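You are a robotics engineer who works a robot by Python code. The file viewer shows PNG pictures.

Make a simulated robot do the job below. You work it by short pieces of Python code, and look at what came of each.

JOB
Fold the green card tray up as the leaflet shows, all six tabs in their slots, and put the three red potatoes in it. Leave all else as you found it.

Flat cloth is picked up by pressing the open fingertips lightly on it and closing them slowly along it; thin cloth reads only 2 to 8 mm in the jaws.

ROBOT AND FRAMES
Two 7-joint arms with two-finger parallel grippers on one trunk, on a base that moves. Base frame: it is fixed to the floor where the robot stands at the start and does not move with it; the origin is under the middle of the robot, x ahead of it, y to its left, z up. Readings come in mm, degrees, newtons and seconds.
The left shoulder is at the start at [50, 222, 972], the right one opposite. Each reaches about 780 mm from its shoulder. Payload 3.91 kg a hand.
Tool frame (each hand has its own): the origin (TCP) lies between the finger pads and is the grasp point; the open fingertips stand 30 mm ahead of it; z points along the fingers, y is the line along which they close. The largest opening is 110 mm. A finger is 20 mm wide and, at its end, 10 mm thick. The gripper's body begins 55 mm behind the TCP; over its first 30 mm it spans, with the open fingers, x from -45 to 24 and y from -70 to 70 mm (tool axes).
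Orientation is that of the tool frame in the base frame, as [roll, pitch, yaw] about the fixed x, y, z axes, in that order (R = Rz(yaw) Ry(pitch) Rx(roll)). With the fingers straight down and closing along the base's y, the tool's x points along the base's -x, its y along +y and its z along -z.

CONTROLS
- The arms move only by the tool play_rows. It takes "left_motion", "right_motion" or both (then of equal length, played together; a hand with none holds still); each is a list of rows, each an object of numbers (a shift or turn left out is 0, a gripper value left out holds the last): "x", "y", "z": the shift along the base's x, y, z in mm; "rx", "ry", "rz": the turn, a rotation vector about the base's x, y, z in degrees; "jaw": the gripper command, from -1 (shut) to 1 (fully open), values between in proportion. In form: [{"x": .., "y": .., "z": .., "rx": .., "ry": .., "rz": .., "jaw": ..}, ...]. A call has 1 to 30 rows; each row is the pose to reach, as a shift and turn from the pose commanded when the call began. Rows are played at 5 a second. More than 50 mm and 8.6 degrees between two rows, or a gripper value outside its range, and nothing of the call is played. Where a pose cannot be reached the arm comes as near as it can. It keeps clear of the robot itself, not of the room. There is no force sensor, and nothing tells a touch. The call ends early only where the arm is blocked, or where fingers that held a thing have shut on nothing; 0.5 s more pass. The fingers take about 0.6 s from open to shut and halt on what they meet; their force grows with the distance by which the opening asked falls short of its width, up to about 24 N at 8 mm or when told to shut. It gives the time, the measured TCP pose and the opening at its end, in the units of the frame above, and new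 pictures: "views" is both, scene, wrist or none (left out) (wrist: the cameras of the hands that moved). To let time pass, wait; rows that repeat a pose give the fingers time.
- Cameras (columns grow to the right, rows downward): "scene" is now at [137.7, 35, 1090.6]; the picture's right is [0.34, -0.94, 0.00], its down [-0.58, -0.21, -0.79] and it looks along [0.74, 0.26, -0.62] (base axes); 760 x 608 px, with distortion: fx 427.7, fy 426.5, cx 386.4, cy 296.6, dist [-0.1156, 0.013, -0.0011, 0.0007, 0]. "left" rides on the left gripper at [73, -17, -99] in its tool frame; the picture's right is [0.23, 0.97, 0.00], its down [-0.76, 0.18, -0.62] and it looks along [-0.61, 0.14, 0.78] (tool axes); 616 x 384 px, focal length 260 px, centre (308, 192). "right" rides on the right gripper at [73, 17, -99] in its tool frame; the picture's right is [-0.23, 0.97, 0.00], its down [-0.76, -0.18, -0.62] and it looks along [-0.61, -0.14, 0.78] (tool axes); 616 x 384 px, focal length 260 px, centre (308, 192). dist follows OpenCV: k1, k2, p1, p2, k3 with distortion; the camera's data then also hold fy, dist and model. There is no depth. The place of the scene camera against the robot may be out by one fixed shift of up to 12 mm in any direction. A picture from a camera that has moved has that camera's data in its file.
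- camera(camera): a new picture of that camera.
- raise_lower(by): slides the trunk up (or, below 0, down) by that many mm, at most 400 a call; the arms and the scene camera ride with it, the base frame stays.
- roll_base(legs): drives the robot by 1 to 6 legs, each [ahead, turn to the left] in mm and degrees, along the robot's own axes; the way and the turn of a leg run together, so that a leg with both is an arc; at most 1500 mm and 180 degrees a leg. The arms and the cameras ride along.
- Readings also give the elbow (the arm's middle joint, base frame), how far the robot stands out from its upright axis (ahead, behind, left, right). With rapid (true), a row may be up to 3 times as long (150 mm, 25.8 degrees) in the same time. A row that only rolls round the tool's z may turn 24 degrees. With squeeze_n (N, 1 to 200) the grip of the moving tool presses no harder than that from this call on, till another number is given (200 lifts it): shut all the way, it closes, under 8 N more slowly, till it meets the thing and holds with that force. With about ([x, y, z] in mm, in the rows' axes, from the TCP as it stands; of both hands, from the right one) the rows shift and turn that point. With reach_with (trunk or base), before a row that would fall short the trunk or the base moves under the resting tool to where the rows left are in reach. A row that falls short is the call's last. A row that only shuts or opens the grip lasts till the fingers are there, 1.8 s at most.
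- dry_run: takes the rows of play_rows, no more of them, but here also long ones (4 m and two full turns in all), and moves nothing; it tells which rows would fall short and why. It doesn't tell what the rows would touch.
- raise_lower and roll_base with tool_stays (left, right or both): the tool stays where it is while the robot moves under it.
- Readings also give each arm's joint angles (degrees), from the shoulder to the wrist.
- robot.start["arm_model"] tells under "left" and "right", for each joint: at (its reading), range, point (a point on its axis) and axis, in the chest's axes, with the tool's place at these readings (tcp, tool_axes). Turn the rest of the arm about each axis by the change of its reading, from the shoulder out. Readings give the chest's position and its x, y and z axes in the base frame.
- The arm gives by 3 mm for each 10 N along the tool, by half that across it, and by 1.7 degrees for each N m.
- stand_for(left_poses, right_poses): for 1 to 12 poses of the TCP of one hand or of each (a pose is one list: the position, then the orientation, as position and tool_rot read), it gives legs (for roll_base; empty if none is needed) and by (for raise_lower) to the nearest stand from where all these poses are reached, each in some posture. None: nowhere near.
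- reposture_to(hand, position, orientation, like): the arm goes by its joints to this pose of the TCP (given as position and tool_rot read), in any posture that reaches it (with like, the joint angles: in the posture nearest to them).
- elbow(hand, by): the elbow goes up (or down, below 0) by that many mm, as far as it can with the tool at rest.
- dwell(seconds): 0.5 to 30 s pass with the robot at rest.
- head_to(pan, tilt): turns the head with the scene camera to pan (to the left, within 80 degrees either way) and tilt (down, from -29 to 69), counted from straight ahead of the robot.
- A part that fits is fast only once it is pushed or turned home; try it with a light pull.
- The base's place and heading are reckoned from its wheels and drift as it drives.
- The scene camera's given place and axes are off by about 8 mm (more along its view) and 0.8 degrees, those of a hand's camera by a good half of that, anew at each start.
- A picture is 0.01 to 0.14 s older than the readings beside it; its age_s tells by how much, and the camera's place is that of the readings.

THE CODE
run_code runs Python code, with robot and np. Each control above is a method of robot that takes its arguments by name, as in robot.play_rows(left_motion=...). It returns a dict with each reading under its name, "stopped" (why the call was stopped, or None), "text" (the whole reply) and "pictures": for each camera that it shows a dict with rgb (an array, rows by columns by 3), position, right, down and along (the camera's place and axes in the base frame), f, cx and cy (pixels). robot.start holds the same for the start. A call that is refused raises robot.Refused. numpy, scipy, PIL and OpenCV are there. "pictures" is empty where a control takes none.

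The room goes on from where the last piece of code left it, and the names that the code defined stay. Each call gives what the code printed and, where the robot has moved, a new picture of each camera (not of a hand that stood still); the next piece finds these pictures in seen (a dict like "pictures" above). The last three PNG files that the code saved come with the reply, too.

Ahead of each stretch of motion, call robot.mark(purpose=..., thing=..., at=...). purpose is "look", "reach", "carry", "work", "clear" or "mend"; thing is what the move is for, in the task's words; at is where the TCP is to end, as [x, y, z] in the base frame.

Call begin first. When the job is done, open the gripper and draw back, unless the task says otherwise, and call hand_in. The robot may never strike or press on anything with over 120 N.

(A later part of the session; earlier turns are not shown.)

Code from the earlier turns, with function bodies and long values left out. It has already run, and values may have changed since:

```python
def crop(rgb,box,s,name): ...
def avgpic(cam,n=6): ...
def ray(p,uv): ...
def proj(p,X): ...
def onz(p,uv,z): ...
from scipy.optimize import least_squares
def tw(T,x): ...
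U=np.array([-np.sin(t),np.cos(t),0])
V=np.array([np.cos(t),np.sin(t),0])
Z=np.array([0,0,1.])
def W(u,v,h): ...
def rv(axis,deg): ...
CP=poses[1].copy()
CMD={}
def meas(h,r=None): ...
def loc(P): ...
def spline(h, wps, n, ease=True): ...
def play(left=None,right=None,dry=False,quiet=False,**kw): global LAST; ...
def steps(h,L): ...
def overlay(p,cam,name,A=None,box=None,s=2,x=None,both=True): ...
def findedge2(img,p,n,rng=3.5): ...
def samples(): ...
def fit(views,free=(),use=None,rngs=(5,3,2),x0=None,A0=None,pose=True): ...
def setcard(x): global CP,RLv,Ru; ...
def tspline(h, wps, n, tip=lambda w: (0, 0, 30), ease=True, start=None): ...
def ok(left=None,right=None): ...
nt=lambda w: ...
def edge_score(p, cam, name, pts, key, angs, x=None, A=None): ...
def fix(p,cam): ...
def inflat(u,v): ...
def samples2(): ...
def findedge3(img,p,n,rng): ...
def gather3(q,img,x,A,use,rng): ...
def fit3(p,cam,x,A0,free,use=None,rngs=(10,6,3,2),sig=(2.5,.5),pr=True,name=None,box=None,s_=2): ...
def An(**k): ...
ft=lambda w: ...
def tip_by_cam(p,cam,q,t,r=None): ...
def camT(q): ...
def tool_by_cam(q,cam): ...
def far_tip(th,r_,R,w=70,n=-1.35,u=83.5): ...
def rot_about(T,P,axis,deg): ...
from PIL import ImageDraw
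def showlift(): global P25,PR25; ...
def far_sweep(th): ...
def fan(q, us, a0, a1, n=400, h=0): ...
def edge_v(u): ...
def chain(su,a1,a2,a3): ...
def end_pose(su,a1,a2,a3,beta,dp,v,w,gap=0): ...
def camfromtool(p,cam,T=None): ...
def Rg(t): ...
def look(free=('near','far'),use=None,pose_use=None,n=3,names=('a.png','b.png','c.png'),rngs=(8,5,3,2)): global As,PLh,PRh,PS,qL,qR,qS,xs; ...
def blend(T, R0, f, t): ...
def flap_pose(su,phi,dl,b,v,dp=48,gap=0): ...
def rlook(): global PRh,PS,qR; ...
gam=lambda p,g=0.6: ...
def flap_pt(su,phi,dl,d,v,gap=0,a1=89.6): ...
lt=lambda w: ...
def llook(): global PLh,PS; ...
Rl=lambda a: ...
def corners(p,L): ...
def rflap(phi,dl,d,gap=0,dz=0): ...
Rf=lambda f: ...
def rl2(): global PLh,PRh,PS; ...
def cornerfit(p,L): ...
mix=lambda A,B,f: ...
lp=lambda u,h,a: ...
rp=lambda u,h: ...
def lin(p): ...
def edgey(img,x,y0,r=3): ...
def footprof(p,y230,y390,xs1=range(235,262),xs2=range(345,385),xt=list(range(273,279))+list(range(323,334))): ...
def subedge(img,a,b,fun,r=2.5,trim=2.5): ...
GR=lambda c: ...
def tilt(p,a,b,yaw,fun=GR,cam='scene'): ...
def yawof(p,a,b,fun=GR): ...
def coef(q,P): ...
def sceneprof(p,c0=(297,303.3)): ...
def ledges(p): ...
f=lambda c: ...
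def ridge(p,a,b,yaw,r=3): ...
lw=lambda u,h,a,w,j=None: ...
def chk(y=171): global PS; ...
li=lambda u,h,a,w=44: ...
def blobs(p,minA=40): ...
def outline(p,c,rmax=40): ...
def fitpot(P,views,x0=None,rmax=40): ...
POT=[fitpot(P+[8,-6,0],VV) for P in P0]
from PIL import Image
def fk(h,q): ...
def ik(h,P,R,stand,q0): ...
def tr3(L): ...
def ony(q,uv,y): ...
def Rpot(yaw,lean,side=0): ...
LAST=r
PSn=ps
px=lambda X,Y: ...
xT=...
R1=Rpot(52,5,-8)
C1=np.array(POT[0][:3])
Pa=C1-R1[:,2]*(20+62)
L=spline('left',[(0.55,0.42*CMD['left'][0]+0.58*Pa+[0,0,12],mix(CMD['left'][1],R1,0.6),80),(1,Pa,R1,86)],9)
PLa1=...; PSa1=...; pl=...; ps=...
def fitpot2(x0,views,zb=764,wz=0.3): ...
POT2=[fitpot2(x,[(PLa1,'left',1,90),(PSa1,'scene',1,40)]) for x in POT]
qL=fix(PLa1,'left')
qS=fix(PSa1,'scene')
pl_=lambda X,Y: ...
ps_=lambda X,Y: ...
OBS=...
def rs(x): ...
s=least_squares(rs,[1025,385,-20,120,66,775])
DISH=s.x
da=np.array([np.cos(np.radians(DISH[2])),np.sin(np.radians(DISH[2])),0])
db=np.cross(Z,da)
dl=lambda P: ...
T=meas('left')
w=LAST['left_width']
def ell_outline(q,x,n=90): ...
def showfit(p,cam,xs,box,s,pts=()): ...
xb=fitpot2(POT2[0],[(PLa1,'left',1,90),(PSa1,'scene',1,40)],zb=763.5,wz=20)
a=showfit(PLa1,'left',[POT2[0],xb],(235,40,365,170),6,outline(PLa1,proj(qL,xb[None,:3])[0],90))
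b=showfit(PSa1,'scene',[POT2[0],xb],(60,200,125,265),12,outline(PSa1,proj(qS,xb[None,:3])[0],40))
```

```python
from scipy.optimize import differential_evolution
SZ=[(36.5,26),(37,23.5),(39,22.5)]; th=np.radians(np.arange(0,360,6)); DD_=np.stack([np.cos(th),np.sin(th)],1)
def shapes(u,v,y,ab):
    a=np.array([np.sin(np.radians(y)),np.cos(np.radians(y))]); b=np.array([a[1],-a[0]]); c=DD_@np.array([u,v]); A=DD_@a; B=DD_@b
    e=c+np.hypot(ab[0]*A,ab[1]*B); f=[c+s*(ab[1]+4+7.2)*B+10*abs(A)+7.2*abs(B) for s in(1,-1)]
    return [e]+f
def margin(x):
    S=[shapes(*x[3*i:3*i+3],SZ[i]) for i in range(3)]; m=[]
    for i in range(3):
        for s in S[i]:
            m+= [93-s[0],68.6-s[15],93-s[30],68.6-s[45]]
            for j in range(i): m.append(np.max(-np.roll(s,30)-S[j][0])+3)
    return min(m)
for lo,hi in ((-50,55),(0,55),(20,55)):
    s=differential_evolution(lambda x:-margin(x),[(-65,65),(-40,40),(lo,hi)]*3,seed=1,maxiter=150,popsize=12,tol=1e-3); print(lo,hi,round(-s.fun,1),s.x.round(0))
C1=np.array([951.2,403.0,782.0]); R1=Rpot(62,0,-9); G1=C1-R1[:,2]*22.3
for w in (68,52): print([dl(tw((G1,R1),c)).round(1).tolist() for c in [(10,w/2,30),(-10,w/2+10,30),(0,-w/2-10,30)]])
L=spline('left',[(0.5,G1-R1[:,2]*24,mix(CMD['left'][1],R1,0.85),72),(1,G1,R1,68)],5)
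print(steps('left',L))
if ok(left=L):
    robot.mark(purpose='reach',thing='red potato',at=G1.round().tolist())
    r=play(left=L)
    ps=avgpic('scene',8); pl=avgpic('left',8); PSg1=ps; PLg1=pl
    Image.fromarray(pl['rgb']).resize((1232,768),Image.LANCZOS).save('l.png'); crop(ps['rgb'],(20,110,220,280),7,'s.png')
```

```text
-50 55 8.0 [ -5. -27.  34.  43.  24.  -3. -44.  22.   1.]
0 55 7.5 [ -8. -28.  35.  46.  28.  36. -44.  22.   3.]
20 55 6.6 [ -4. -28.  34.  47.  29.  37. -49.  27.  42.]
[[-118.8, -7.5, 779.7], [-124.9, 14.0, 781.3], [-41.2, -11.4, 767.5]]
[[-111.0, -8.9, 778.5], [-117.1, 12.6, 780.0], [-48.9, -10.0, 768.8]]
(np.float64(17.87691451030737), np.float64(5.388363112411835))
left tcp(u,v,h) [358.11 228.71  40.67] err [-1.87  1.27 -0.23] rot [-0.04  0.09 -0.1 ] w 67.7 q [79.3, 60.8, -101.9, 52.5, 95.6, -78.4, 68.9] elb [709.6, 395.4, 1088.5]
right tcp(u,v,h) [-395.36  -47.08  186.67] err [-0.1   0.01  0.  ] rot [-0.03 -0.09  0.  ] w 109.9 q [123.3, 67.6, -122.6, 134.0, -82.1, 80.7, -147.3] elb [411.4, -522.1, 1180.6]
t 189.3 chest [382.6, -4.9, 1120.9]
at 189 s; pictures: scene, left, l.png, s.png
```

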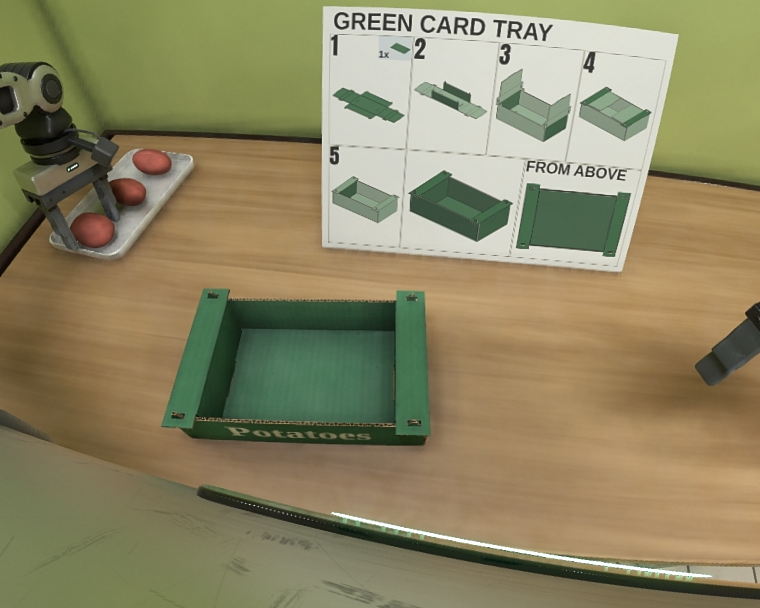

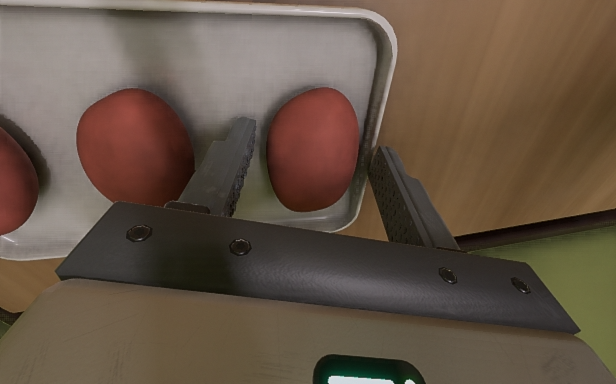

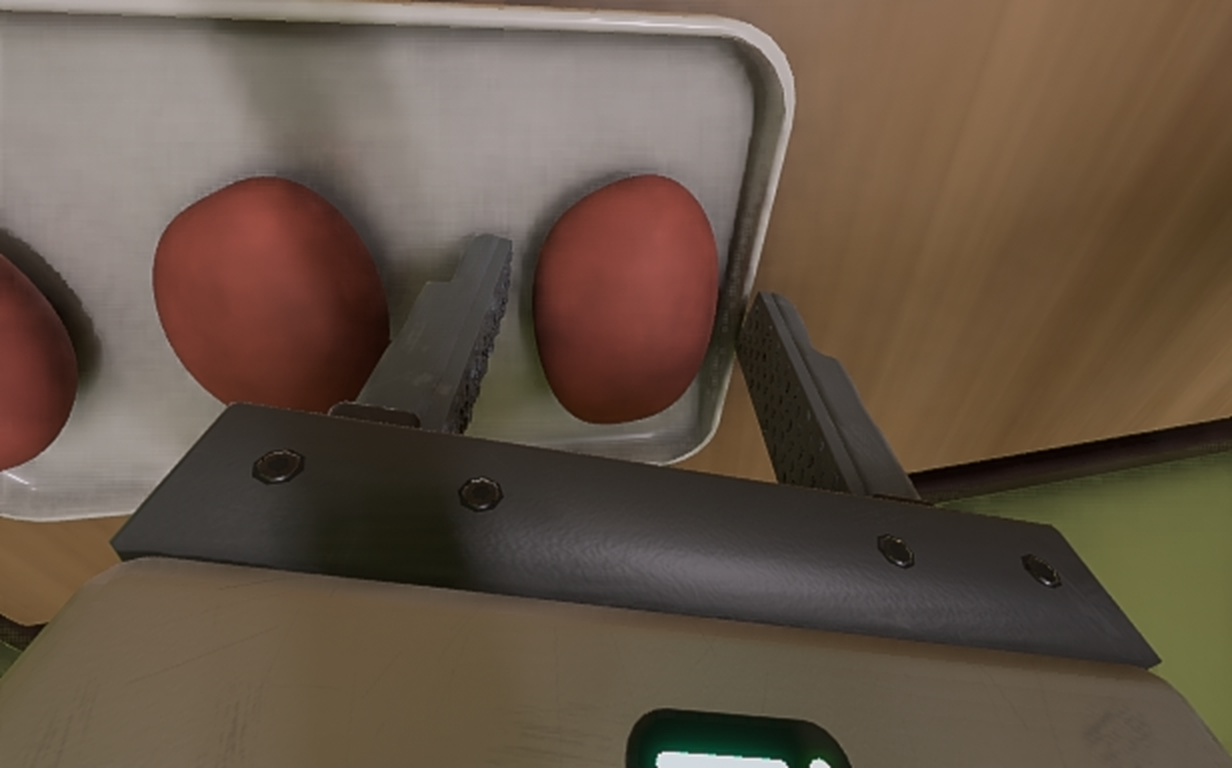

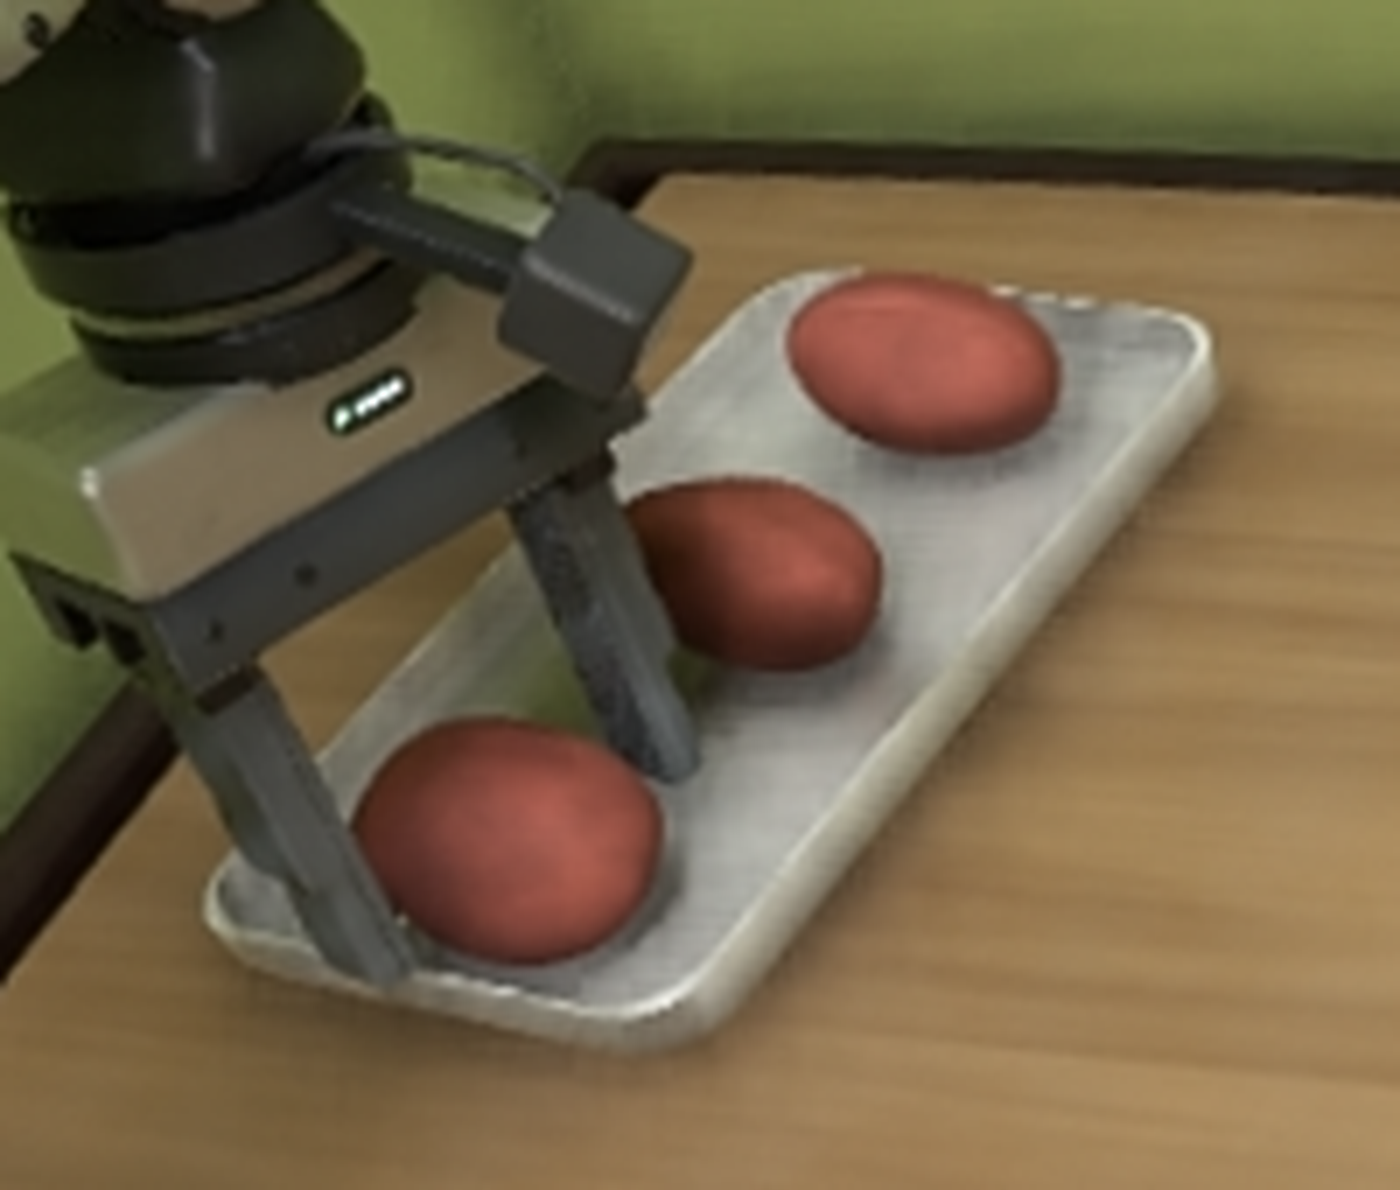

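```python
robot.mark(purpose='reach',thing='red potato',at=G1.round().tolist())
r=play(left=[(G1,R1,0)],squeeze_n=15)
pl=avgpic('left',6); PLc1=pl; Image.fromarray(pl['rgb']).resize((1232,768),Image.LANCZOS).save('l.png')
x1=fitpot2(POT2[0],[(PLa1,'left',1,90),(PSa1,'scene',1,40),(PLg1,'left',1,90)])
```

```text
left tcp(u,v,h) [358.12 228.91  40.67] err [-1.85  1.47 -0.23] rot [-0.08  0.18 -0.1 ] w 49.9 q [79.3, 60.8, -101.9, 52.5, 95.6, -78.3, 68.9] elb [711.4, 393.4, 1087.0]
right tcp(u,v,h) [-395.36  -47.08  186.57] err [-0.1   0.01 -0.1 ] rot [-0.03 -0.09  0.  ] w 109.9 q [123.3, 67.6, -122.6, 134.0, -82.1, 80.7, -147.3] elb [411.4, -522.1, 1180.6]
t 190.2 chest [382.6, -5.0, 1120.9]
[951.2 403.4 780.4  35.3  25.8  24.6  66.5] n [36, 36, 26] med 0.4 bottom 755.8
at 190 s; pictures: scene, left, l.png
```

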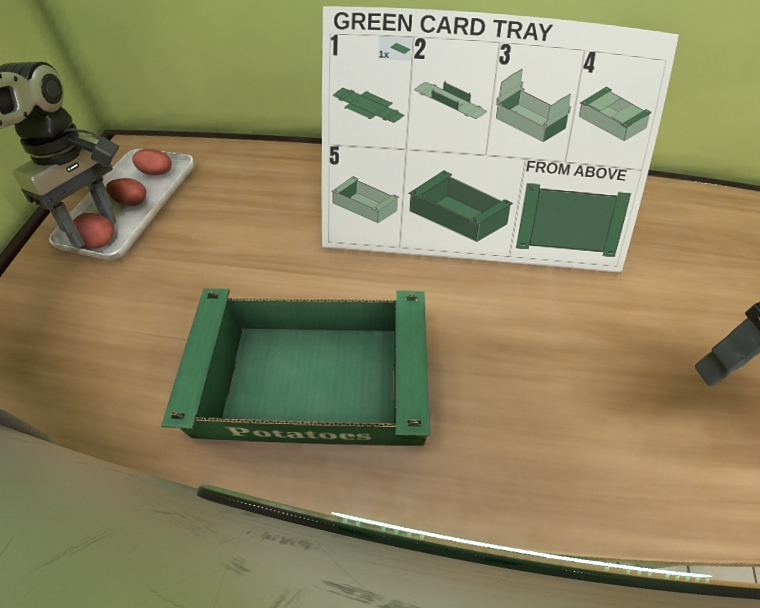

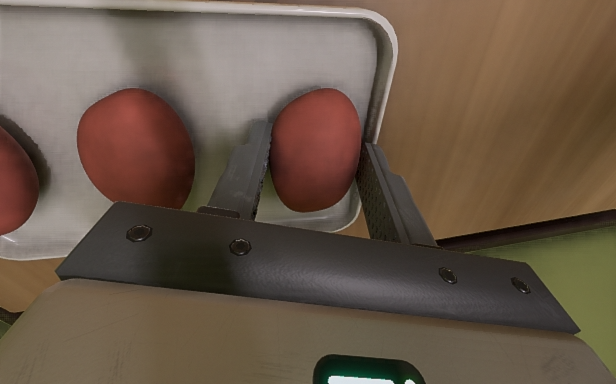

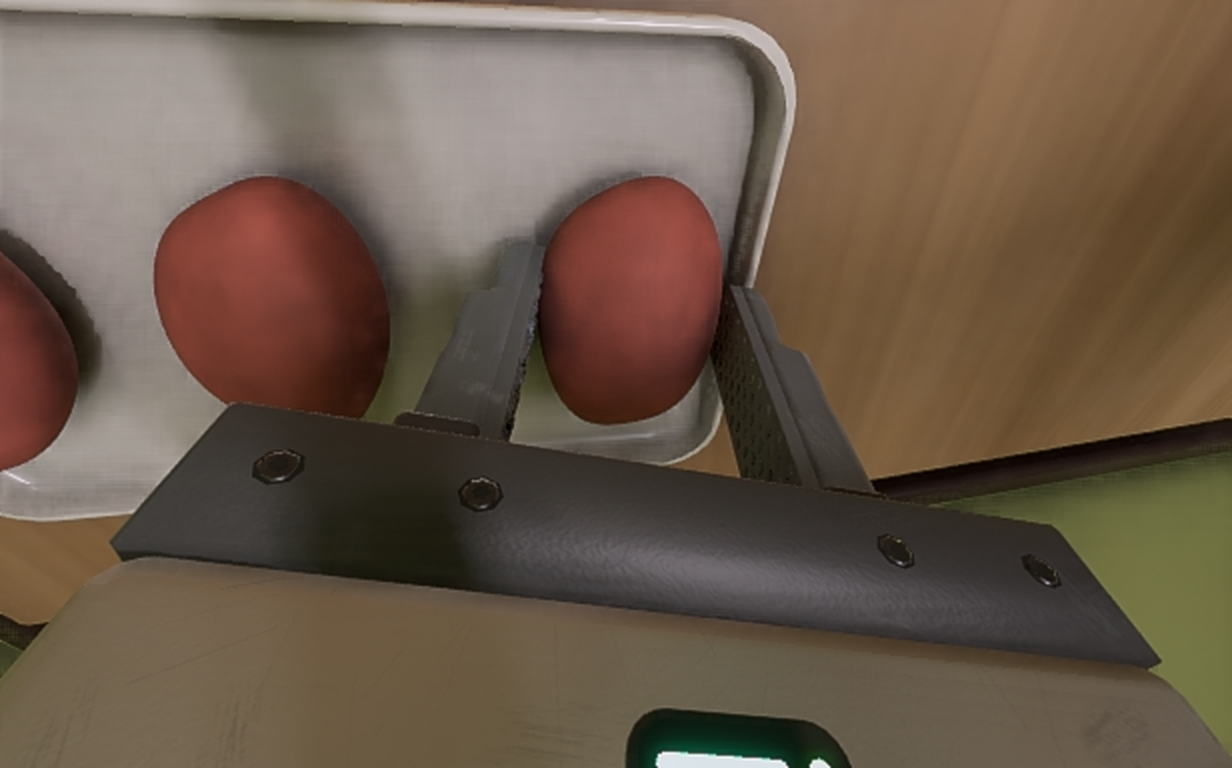

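```python
def bez(P,n,R0,R1_,jaw,rot=(0.1,0.95),e0=True,e1=True):
    # smooth curve through control points, eased by arc length
    from scipy.special import comb
    P=np.array(P,float); k=len(P)-1; t=np.linspace(0,1,400); C=sum(comb(k,i)*(t**i*(1-t)**(k-i))[:,None]*P[i] for i in range(k+1))
    s=np.r_[0,np.cumsum(np.linalg.norm(np.diff(C,axis=0),axis=1))]
    i=np.arange(n)+0.5; v=np.minimum(np.minimum(i/3 if e0 else 1,(n-i)/3 if e1 else 1),1)*np.ones(n); f=np.cumsum(v)/v.sum(); out=[]
    for a in f:
        g=np.clip((a-rot[0])/(rot[1]-rot[0]),0,1); j=jaw(a) if callable(jaw) else jaw
        out.append((np.array([np.interp(a*s[-1],s,C[:,c]) for c in range(3)]),mix(R0,R1_,g),j))
    return out
Rp1=Rpot(34+CP[2]-3,0,-9); D1=W(-6,-28,782.0-763.13+0.6)-Rp1[:,2]*22.3; A1=D1+[0,0,72]
L=bez([G1,G1+[0,0,95],G1+[-60,-90,125],A1+[70,85,45],A1+[4,5,42],A1],15,R1,Rp1,0,rot=(0.08,0.9))
print(steps('left',L)); print([loc(tw(x,(0,0,22))).round(0).tolist() for x in L])
Ld=[(A1+(D1-A1)*f,Rp1,0) for f in (0.2,0.52,0.8,0.95,1)]
if steps('left',L)[0]<50 and ok(left=L+Ld):
    robot.mark(purpose='carry',thing='red potato',at=D1.round().tolist())
    r=play(left=L)
    ps=avgpic('scene',6); pl=avgpic('left',6); PSh1=ps; PLh1=pl
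    Image.fromarray(gam(pl,0.75)).resize((1232,768),Image.LANCZOS).save('l.png')
```

```text
(np.float64(42.574529222842905), np.float64(3.6216570924441265))
[[361.0, 224.0, 26.0], [357.0, 222.0, 47.0], [341.0, 212.0, 76.0], [311.0, 193.0, 99.0], [278.0, 171.0, 113.0], [244.0, 148.0, 122.0], [209.0, 124.0, 127.0], [174.0, 100.0, 130.0], [140.0, 75.0, 131.0], [105.0, 51.0, 131.0], [71.0, 26.0, 128.0], [36.0, 2.0, 122.0], [9.0, -18.0, 112.0], [-4.0, -27.0, 98.0], [-6.0, -28.0, 92.0]]
left tcp(u,v,h) [-10.68 -24.61 112.37] err [-1.69  1.6  -1.13] rot [-0.05 -0.09  0.14] w 49.9 q [88.5, 39.3, -102.6, 134.3, 86.2, -87.2, 137.1] elb [769.6, 297.5, 1109.5]
right tcp(u,v,h) [-395.25  -46.99  186.57] err [ 0.01  0.1  -0.1 ] rot [-0.03 -0.09  0.  ] w 109.9 q [123.3, 67.6, -122.7, 134.0, -82.1, 80.7, -147.2] elb [411.4, -522.1, 1180.6]
t 193.6 chest [382.7, -5.0, 1121.3]
at 194 s; pictures: scene, left, l.png
```

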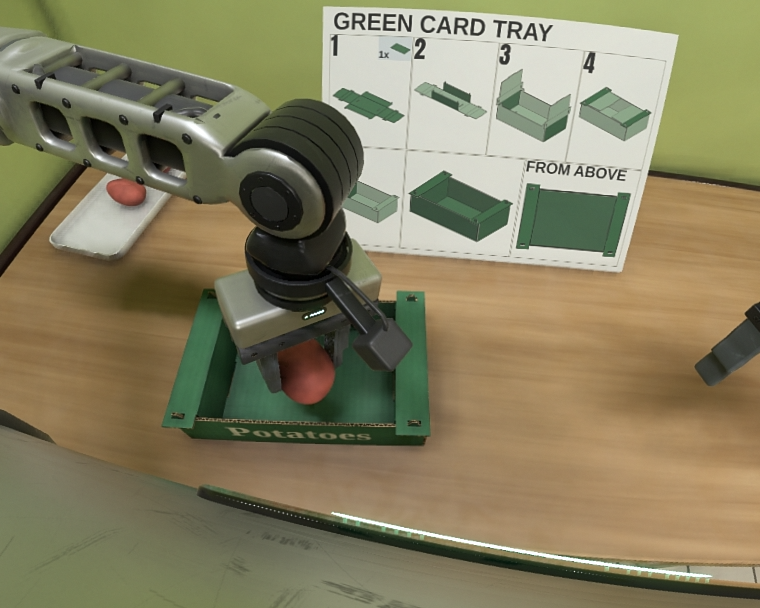

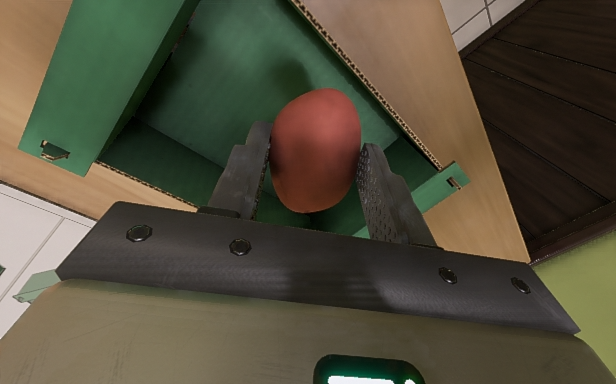

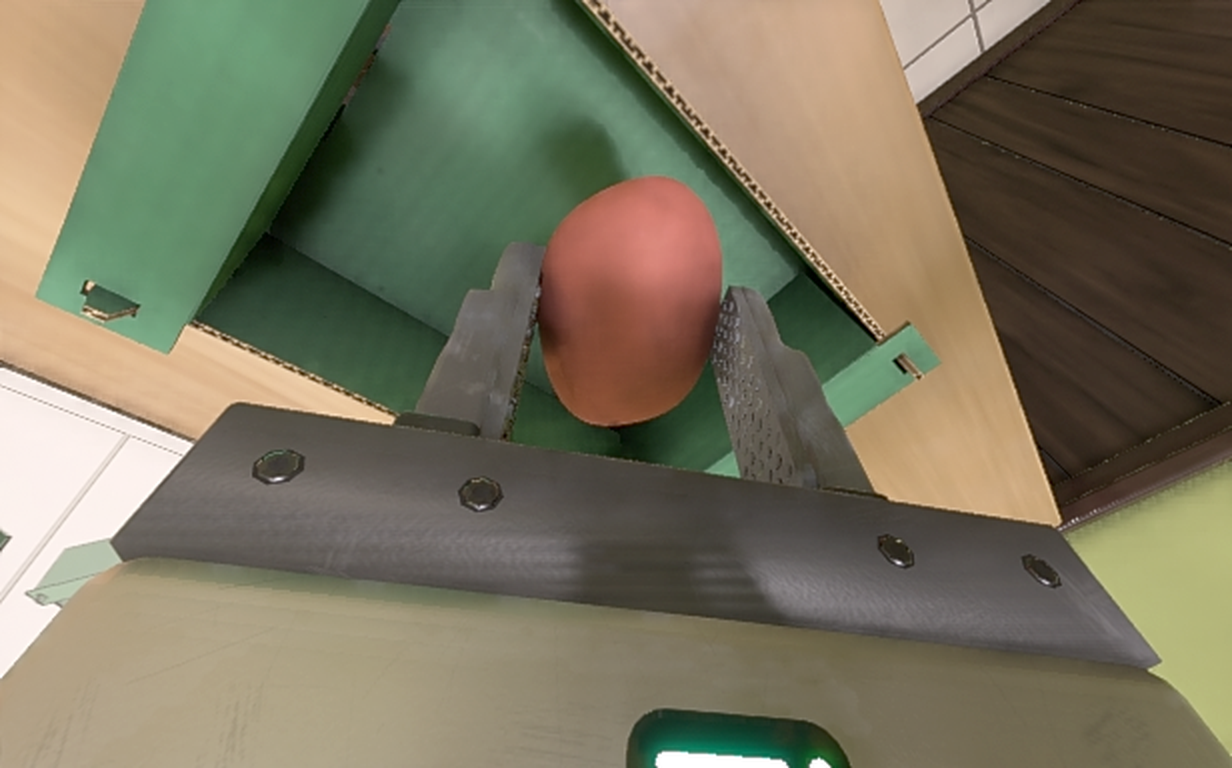

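```python
q=fix(PLh1,'left'); chk_=[loc(onz(q,pl_(*uv),763.13+h)) for uv,h in [((600,22),62),((860,322),62),((200,324),62),((36,295),66),((941,361),66)]]; print(np.round(chk_,1))
if abs(chk_[0][1]+68.6)<4:
    Ld=[(A1+(D1+[0,0,0.3]-A1)*f,Rp1,0) for f in (0.2,0.52,0.8,0.95,1)]
    r=play(left=Ld)
    pl=avgpic('left',4); a=gam(pl,0.75)
    e=meas('left')[0][2]-CMD['left'][0][2]; print('z err',e)
    robot.mark(purpose='clear',thing='red potato',at=(D1-Rp1[:,2]*80).round().tolist())
    r=play(left=[(*CMD['left'],59)])
    pl=avgpic('left',4); Image.fromarray(np.vstack([a,gam(pl,0.75)])).resize((924,1152),Image.LANCZOS).save('l.png')
x2=fitpot(np.array([1034,374,781.]),[(PLa1,'left',1),(PSn,'scene',1),(PLc1,'left',1)],[1034,374,781,38,23,18,58],rmax=90)
```

```text
[[ -51.2  -69.1   62. ]
 [  82.   -67.7   62. ]
 [ -89.    67.4   62. ]
 [-122.2   78.4   66. ]
 [ 123.6  -80.3   66. ]]
left tcp(u,v,h) [ -9.37 -25.72  41.67] err [-0.38  0.49 -0.13] rot [-0.05 -0.09  0.04] w 49.9 q [80.8, 37.4, -110.6, 129.1, 73.8, -81.0, 136.4] elb [767.7, 291.8, 1074.2]
right tcp(u,v,h) [-395.34  -46.88  186.67] err [-0.08  0.21  0.  ] rot [-0.03 -0.09  0.  ] w 109.9 q [123.3, 67.6, -122.7, 134.0, -82.2, 80.7, -147.2] elb [411.4, -522.1, 1180.6]
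t 195.0 chest [382.7, -4.9, 1121.3]
z err -0.1295735548317225
left tcp(u,v,h) [ -9.48 -25.91  41.77] err [-0.49  0.3  -0.03] rot [-0.05 -0.09  0.04] w 59.0 q [80.9, 37.4, -110.6, 129.1, 73.8, -80.9, 136.4] elb [767.7, 291.8, 1074.2]
right tcp(u,v,h) [-395.36  -47.08  186.57] err [-0.1   0.01 -0.1 ] rot [-0.03 -0.09  0.  ] w 109.9 q [123.3, 67.6, -122.7, 134.0, -82.1, 80.7, -147.2] elb [411.4, -522.1, 1180.6]
t 195.5 chest [382.6, -5.0, 1121.3]
[1026.9  368.8  786.    27.8   22.    22.4   63.6] views 3 med 1.11
at 196 s; pictures: scene, left, l.png
```

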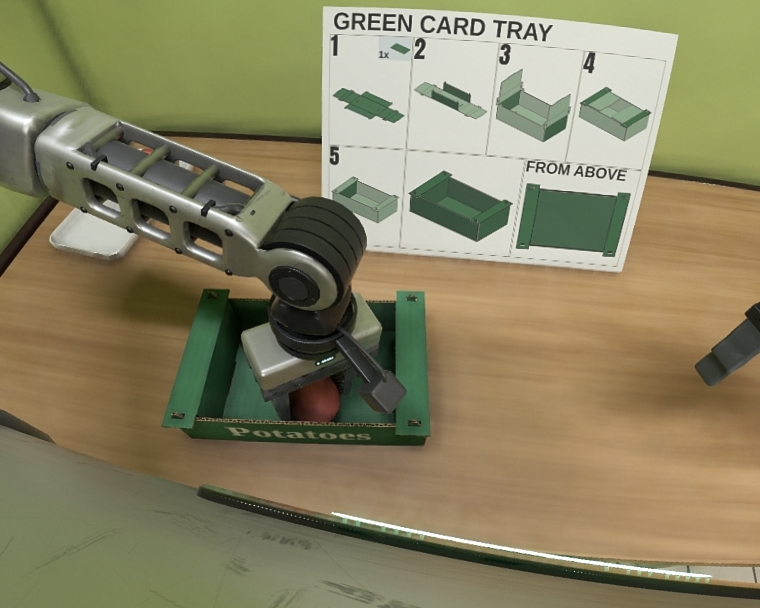

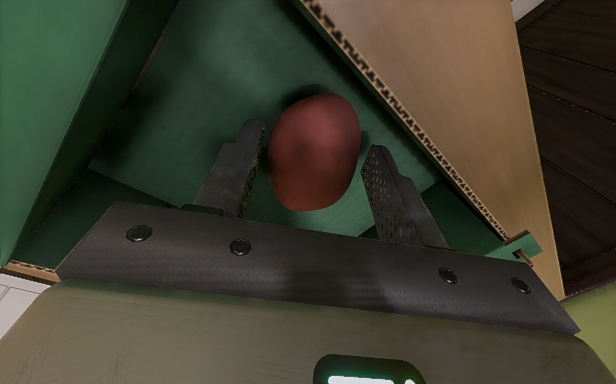

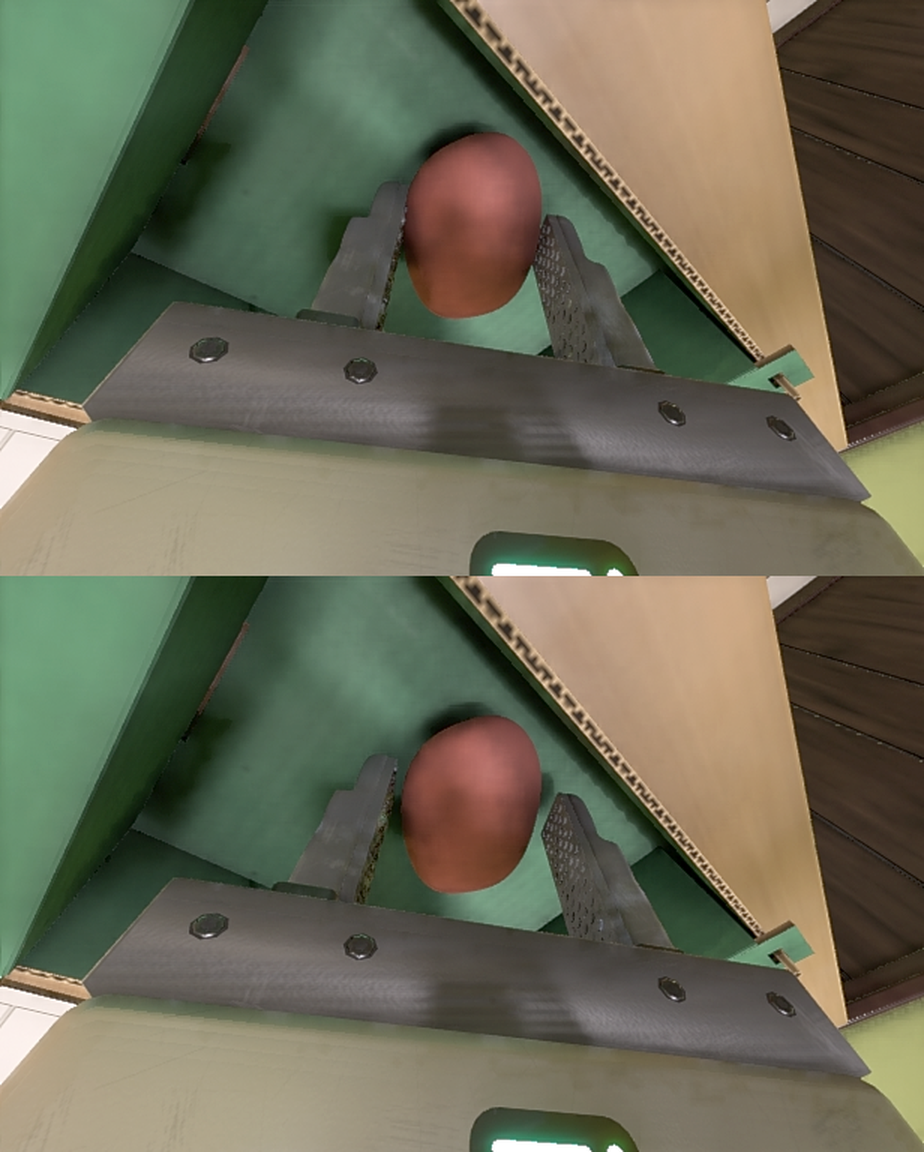

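```python
PLp1=pl
C2=np.array([1033,372,782.]); R2=Rpot(58,5,8); G2=C2-R2[:,2]*20; A2=G2-R2[:,2]*55
P0_=CMD['left'][0]
L=bez([P0_,P0_-Rp1[:,2]*110,P0_+[-20,-25,190],A2+[-140,-120,75],A2-R2[:,2]*45,A2],17,Rp1,R2,lambda a:59+13*np.clip((a-0.2)/0.3,0,1),rot=(0.16,0.95))
print(steps('left',L)); print([loc(tw(x,(0,0,30))).round(0).tolist() for x in L])
if steps('left',L)[0]<50 and ok(left=L+[(G2,R2,66)]):
    robot.mark(purpose='reach',thing='red potato',at=G2.round().tolist())
    r=play(left=L)
    ps=avgpic('scene',6); pl=avgpic('left',6); PSa2=ps; PLa2=pl
    x2=fitpot(C2,[(PLa2,'left',1),(PSn,'scene',1)],[1034,374,781,38,23,18,58],rmax=70)
    Image.fromarray(pl['rgb']).resize((1232,768),Image.LANCZOS).save('l.png')
```

```text
(np.float64(41.870501269656586), np.float64(3.2649101541280645))
[[-6.0, -28.0, 19.0], [-8.0, -27.0, 40.0], [-10.0, -24.0, 75.0], [2.0, -12.0, 112.0], [28.0, 12.0, 134.0], [59.0, 39.0, 142.0], [90.0, 67.0, 145.0], [121.0, 95.0, 144.0], [152.0, 123.0, 140.0], [183.0, 152.0, 135.0], [213.0, 180.0, 128.0], [243.0, 208.0, 120.0], [273.0, 236.0, 110.0], [302.0, 265.0, 98.0], [325.0, 287.0, 83.0], [335.0, 299.0, 70.0], [336.0, 301.0, 63.0]]
left tcp(u,v,h) [334.64 296.93  92.77] err [-1.4   0.9  -0.09] rot [ 0.14  0.24 -0.08] w 72.9 q [84.1, 61.5, -97.8, 55.7, 93.2, -68.5, 68.0] elb [708.5, 398.2, 1101.7]
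right tcp(u,v,h) [-395.35  -46.98  186.67] err [-0.09  0.11  0.  ] rot [-0.03 -0.09  0.  ] w 109.9 q [123.2, 67.6, -122.7, 134.0, -82.2, 80.6, -147.2] elb [411.7, -521.5, 1186.1]
t 199.4 chest [382.7, -5.0, 1121.7]
[1032.5  373.   782.6   34.3   23.4   19.5   68.1] views 2 med 0.69
at 199 s; pictures: scene, left, l.png
```

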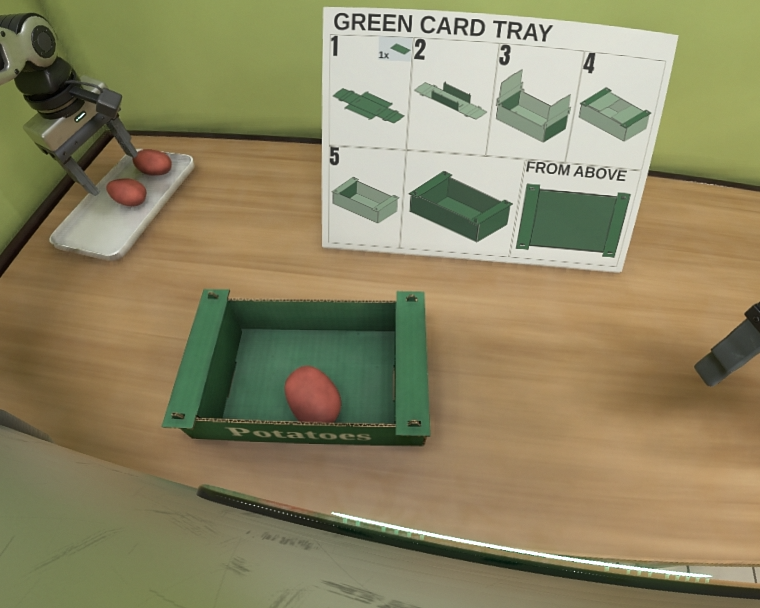

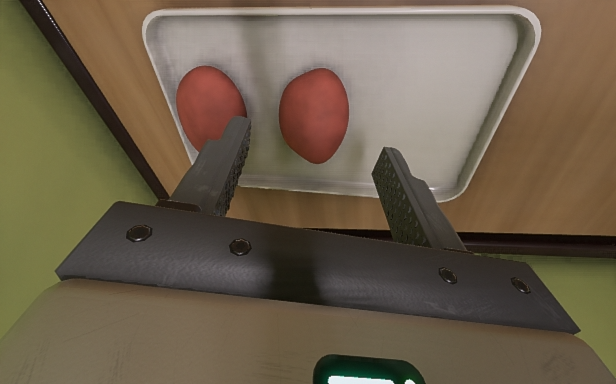

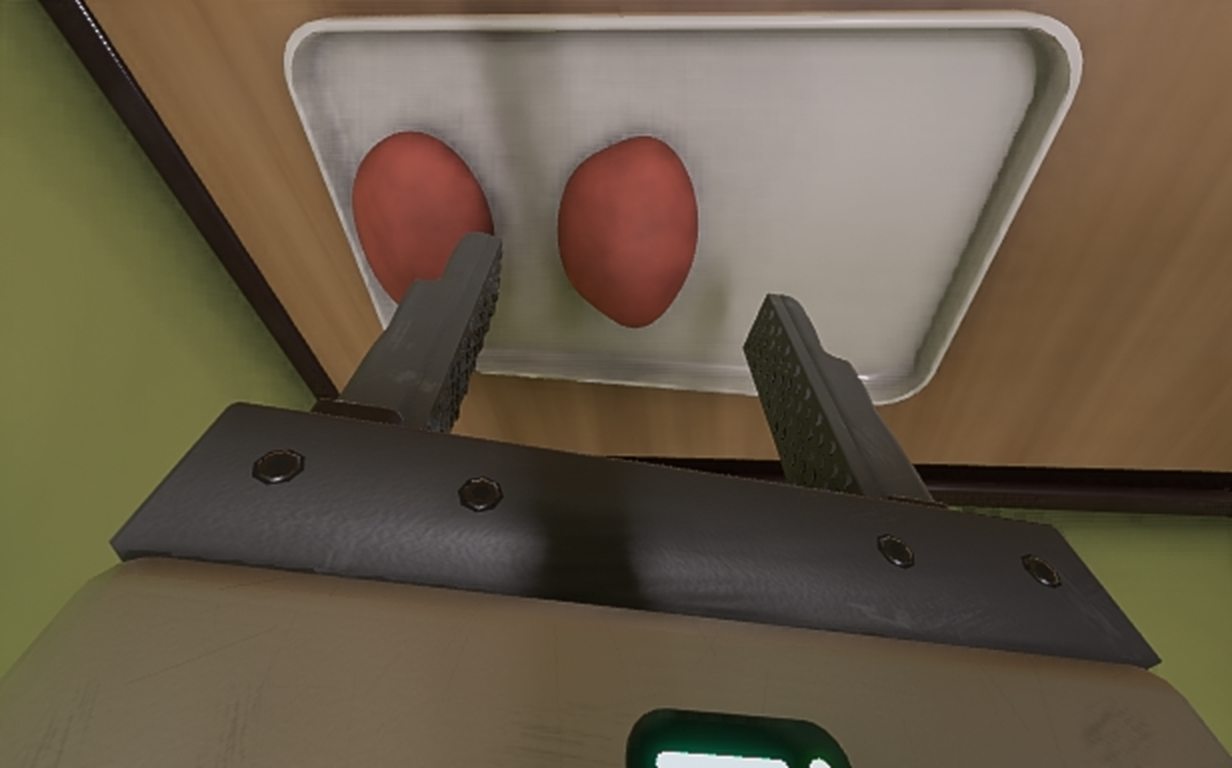

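```python
OFF=1.4*U-1.1*V
C2=np.array([1031.6,370.8,782.6]); R2=Rpot(65,3,5); G2=C2-R2[:,2]*20+OFF
L=spline('left',[(0.5,G2-R2[:,2]*22,mix(CMD['left'][1],R2,0.85),64),(1,G2,R2,62)],5)+[(G2,R2,0)]
if ok(left=L):
    robot.mark(purpose='reach',thing='red potato',at=G2.round().tolist())
    r=play(left=L[:-1],quiet=True); PLg2=avgpic('left',4)
    r=play(left=L[-1:],squeeze_n=15)
    pl=avgpic('left',4); PLc2=pl; Image.fromarray(np.vstack([PLg2['rgb'],pl['rgb']])).resize((924,1152),Image.LANCZOS).save('l.png')
y1=fitpot(W(-6,-28,20),[(PLp1,'left',1),(PSa2,'scene',1)],[*W(-6,-28,20),36,26,20,30],rmax=80); print(loc(y1[:3]),y1[6]-CP[2])
SZ=[tuple(y1[3:5]),(37,23.5),(39,22.5)]; X1=[*loc(y1[:3])[:2],y1[6]-CP[2]]
s=differential_evolution(lambda x:-margin(np.r_[X1,x]),[(0,65),(-40,40),(20,55),(-65,0),(-40,40),(20,55)],seed=1,maxiter=100,popsize=12,tol=1e-3); print(round(-s.fun,1),s.x.round(0))
```

```text
left tcp(u,v,h) [336.18 303.53  39.17] err [-0.6  -0.35 -0.2 ] rot [-0.25  0.13 -0.27] w 47.9 q [76.6, 52.9, -96.3, 41.1, 96.6, -66.8, 68.0] elb [734.8, 362.6, 1073.8]
right tcp(u,v,h) [-395.35  -46.98  186.57] err [-0.09  0.11 -0.1 ] rot [-0.03 -0.09  0.  ] w 109.9 q [123.2, 67.6, -122.7, 134.0, -82.2, 80.6, -147.2] elb [411.7, -521.5, 1186.1]
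t 201.8 chest [382.6, -5.0, 1121.7]
[672.7  57.9 782.6  35.9  25.7  18.3  32.7] views 2 med 0.43
[ -5.13 -25.49  19.5 ] 37.325227511585645
5.7 [ 46.  29.  33. -50.  28.  42.]
at 202 s; pictures: scene, left, l.png
```

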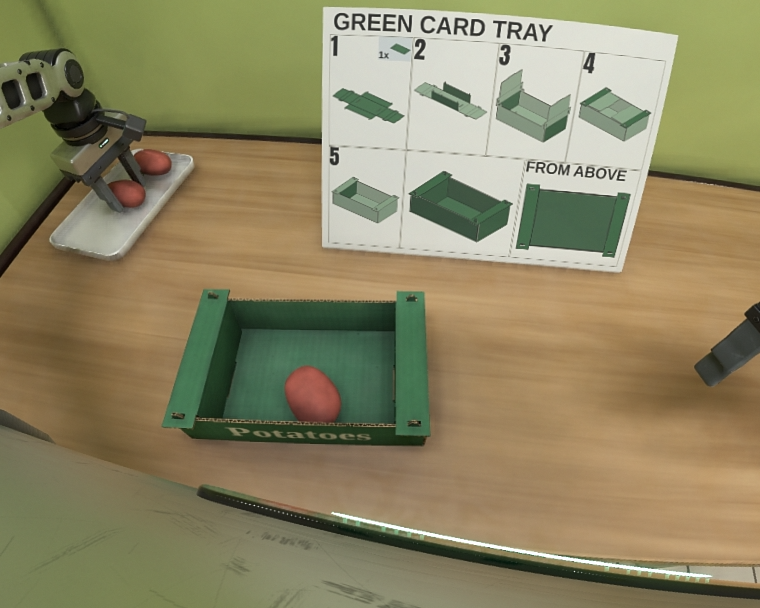

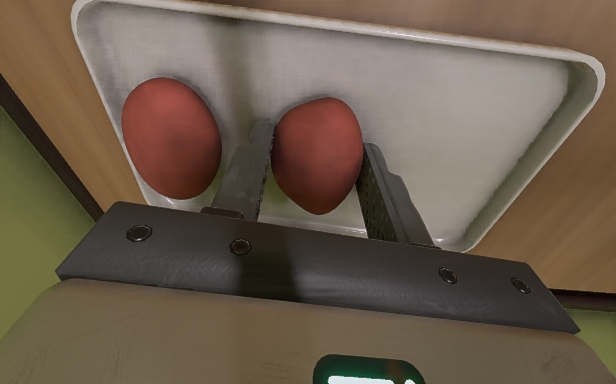

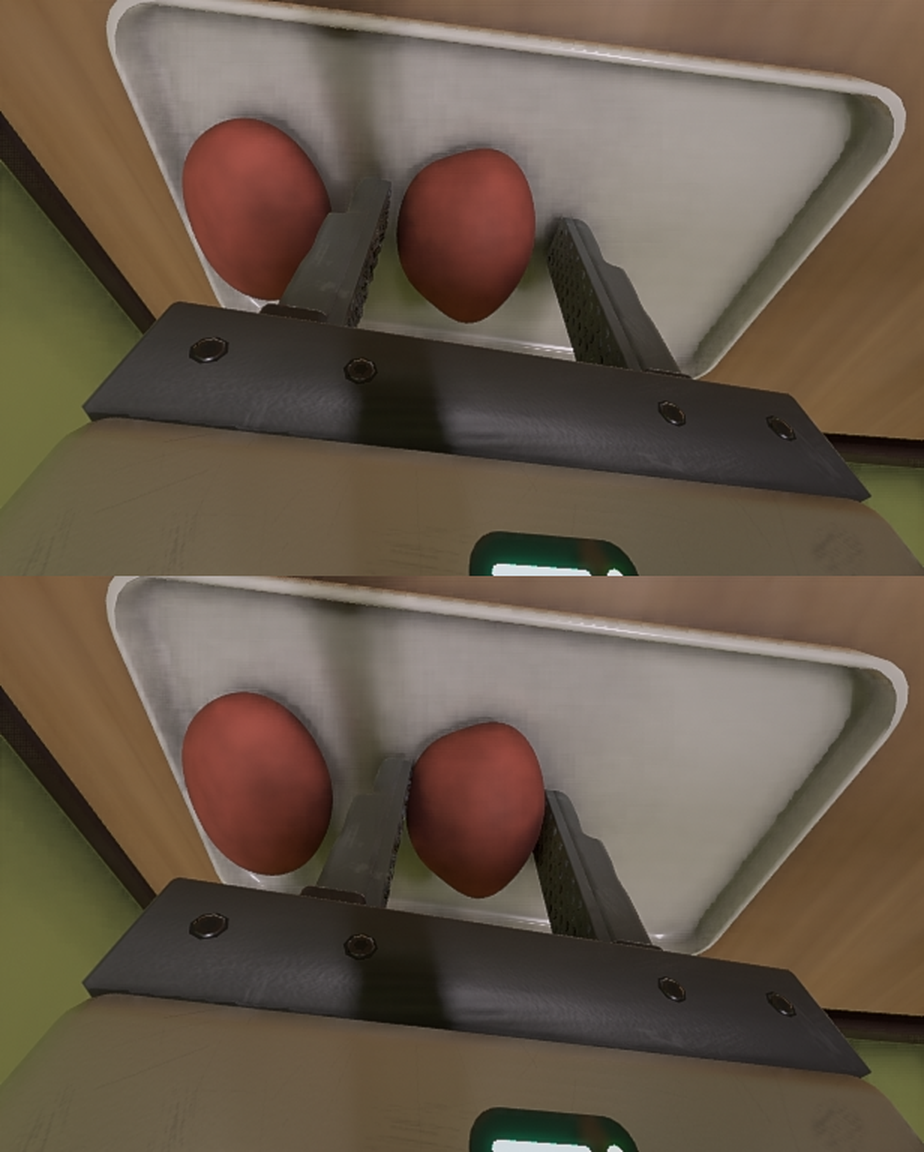

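```python
def inhand(p):
    o=outline(p,np.array([315.,152.]),80); return o.mean(0),len(o),np.ptp(o,axis=0)
Rp2=Rpot(33+CP[2],3,0); D2=W(46,27.5,782.6-763.13-0.8)-Rp2[:,2]*20+0.5*U-0.4*V; A2_=D2+[0,0,72]+0.8*U-1.2*V
L=bez([G2,G2+[-6,0,95],G2+[-80,-70,125],A2_+[80,70,45],A2_+[4,4,42],A2_],15,R2,Rp2,0,rot=(0.08,0.9))
print(steps('left',L)); print([loc(tw(x,(0,0,20))).round(0).tolist() for x in L])
Ld=[(A2_+(D2-A2_)*f,Rp2,0) for f in (0.2,0.52,0.8,0.95,1)]
if steps('left',L)[0]<50 and ok(left=L+Ld):
    robot.mark(purpose='carry',thing='red potato',at=D2.round().tolist())
    r=play(left=L,quiet=True,views='wrist'); PLh2=r['pictures']['left']; a,b=inhand(PLc2),inhand(PLh2); print(a,b,r['left_width'])
    if np.linalg.norm(a[0]-b[0])<8 and abs(r['left_width']-47.9)<2.5:
        r=play(left=Ld); p1=avgpic('left',4)
        robot.mark(purpose='clear',thing='red potato',at=(D2-Rp2[:,2]*80).round().tolist())
        r=play(left=[(*CMD['left'],56)],quiet=True)
        pl=avgpic('left',4); PLp2=pl; Image.fromarray(np.vstack([gam(p1,0.75),gam(pl,0.75)])).resize((924,1152),Image.LANCZOS).save('l.png')
```

```text
(np.float64(38.84642644460024), np.float64(3.75661736424843))
[[337.0, 305.0, 26.0], [335.0, 302.0, 45.0], [323.0, 290.0, 73.0], [302.0, 269.0, 96.0], [276.0, 244.0, 111.0], [248.0, 218.0, 121.0], [220.0, 192.0, 126.0], [192.0, 165.0, 130.0], [164.0, 138.0, 131.0], [136.0, 111.0, 130.0], [108.0, 84.0, 127.0], [80.0, 58.0, 121.0], [59.0, 37.0, 110.0], [49.0, 27.0, 97.0], [47.0, 26.0, 91.0]]
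(array([310.96, 148.84]), 30, array([ 93.05, 114.43])) (array([311.95, 162.85]), 17, array([ 82.82, 115.16])) 47.9
at 205 s; pictures: scene, left
```

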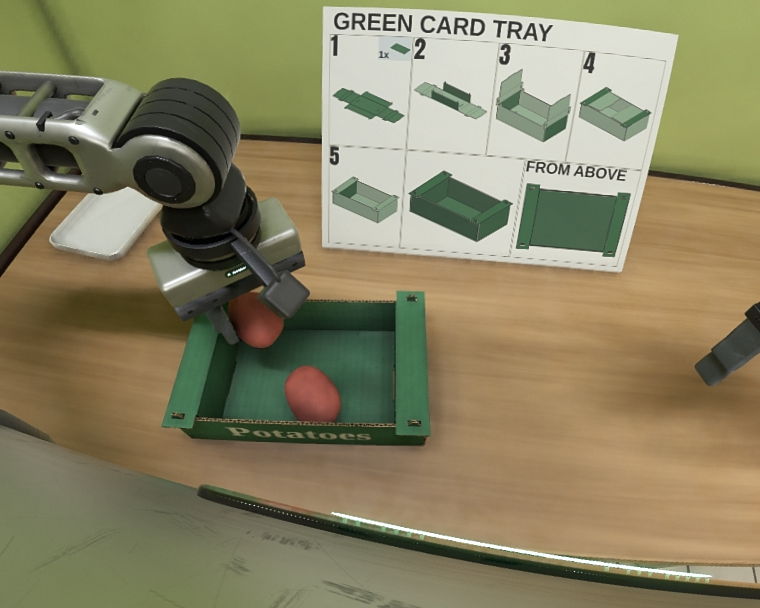

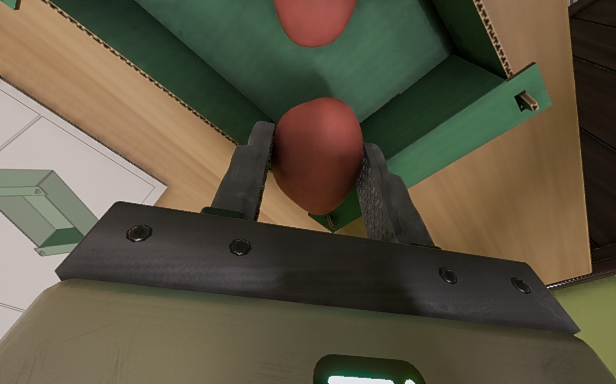

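```python
q=fix(PLh2,'left'); chk_=[loc(onz(q,uv,763.13+h)) for uv,h in [((538,62),66),((551,106),66),((452,54),0),((150,73),62)]]; print(np.round(chk_,1))
print([loc(tw((D2,Rp2),c)).round(1).tolist() for c in [(-10,28+14.3,-25),(-10,28+14.3,10),(-10,-28-14.3,10),(-39,0,20)]])
if chk_[2][0]>90 and chk_[3][1]>65:
    r=play(left=Ld); p1=avgpic('left',4)
    robot.mark(purpose='clear',thing='red potato',at=(D2-Rp2[:,2]*80).round().tolist())
    r=play(left=[(*CMD['left'],56)],quiet=True)
    pl=avgpic('left',4); PLp2=pl; Image.fromarray(np.vstack([gam(p1,0.75),gam(pl,0.75)])).resize((924,1152),Image.LANCZOS).save('l.png')
x3=fitpot(np.array([1108,352,782.]),[(PLa1,'left',1),(PLc2,'left',1),(PSa1,'scene',1)],POT2[2],rmax=80); print(dl(x3[:3]))
q2=fix(PLa2,'left'); q3=fix(PLc2,'left')
OBS2=OBS+[(q2,pl_(291,92),'f'),(q2,pl_(378,318),'f'),(q2,pl_(400,21),'r'),(q2,pl_(950,17),'r'),(q2,pl_(1058,120),'n'),(q2,pl_(945,345),'n'),(q2,pl_(500,373),'l'),(q2,pl_(740,392),'l'),(q3,(76,42),'f'),(q3,(140,196),'f')]
OBS=OBS2; s=least_squares(rs,DISH); print(s.x.round(1),[(o[2],round(f,1)) for o,f in zip(OBS,s.fun)])
```

```text
[[ 97.7 -82.1  66. ]
 [128.2 -80.7  66. ]
 [ 98.2 -65.   -0. ]
 [-37.8  65.2  62. ]]
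[[86.1, 10.5, 64.1], [87.1, 12.0, 29.2], [16.2, 58.1, 29.2], [67.7, 59.8, 20.7]]
left tcp(u,v,h) [46.87 25.6  39.67] err [ 0.94 -0.62  1.02] rot [-0.34  0.22 -0.16] w 47.9 q [79.6, 55.4, -109.2, 130.9, 63.7, -75.4, 124.1] elb [726.0, 374.4, 1081.8]
right tcp(u,v,h) [-395.36  -47.18  186.77] err [-0.11 -0.09  0.1 ] rot [-0.03 -0.09  0.  ] w 109.9 q [123.3, 67.6, -122.7, 134.0, -82.2, 80.6, -147.2] elb [410.1, -520.4, 1184.7]
t 206.5 chest [382.4, -4.9, 1121.5]
[1108.2  353.9  781.    38.8   25.2   16.4   57.9] views 3 med 0.73
[ 81.73  -2.92 780.99]
[1031.7  381.3  -17.9  118.4   68.   775.3] [('n', np.float64(-1.8)), ('n', np.float64(-1.6)), ('n', np.float64(-1.2)), ('r', np.float64(1.1)), ('r', np.float64(0.9)), ('r', np.float64(1.2)), ('l', np.float64(-0.4)), ('l', np.float64(-0.2)), ('f', np.float64(-2.0)), ('f', np.float64(-2.1)), ('n', np.float64(1.5)), ('n', np.float64(0.7)), ('r', np.float64(-1.8)), ('r', np.float64(-0.9)), ('l', np.float64(0.7)), ('l', np.float64(1.1)), ('f', np.float64(1.2)), ('f', np.float64(2.4)), ('f', np.float64(-1.5)), ('f', np.float64(-0.7)), ('r', np.float64(-0.5)), ('r', np.float64(-0.1)), ('n', np.float64(0.9)), ('n', np.float64(1.5)), ('l', np.float64(-0.4)), ('l', np.float64(-0.8)), ('f', np.float64(0.2)), ('f', np.float64(2.6))]
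at 207 s; pictures: scene, left, l.png
```

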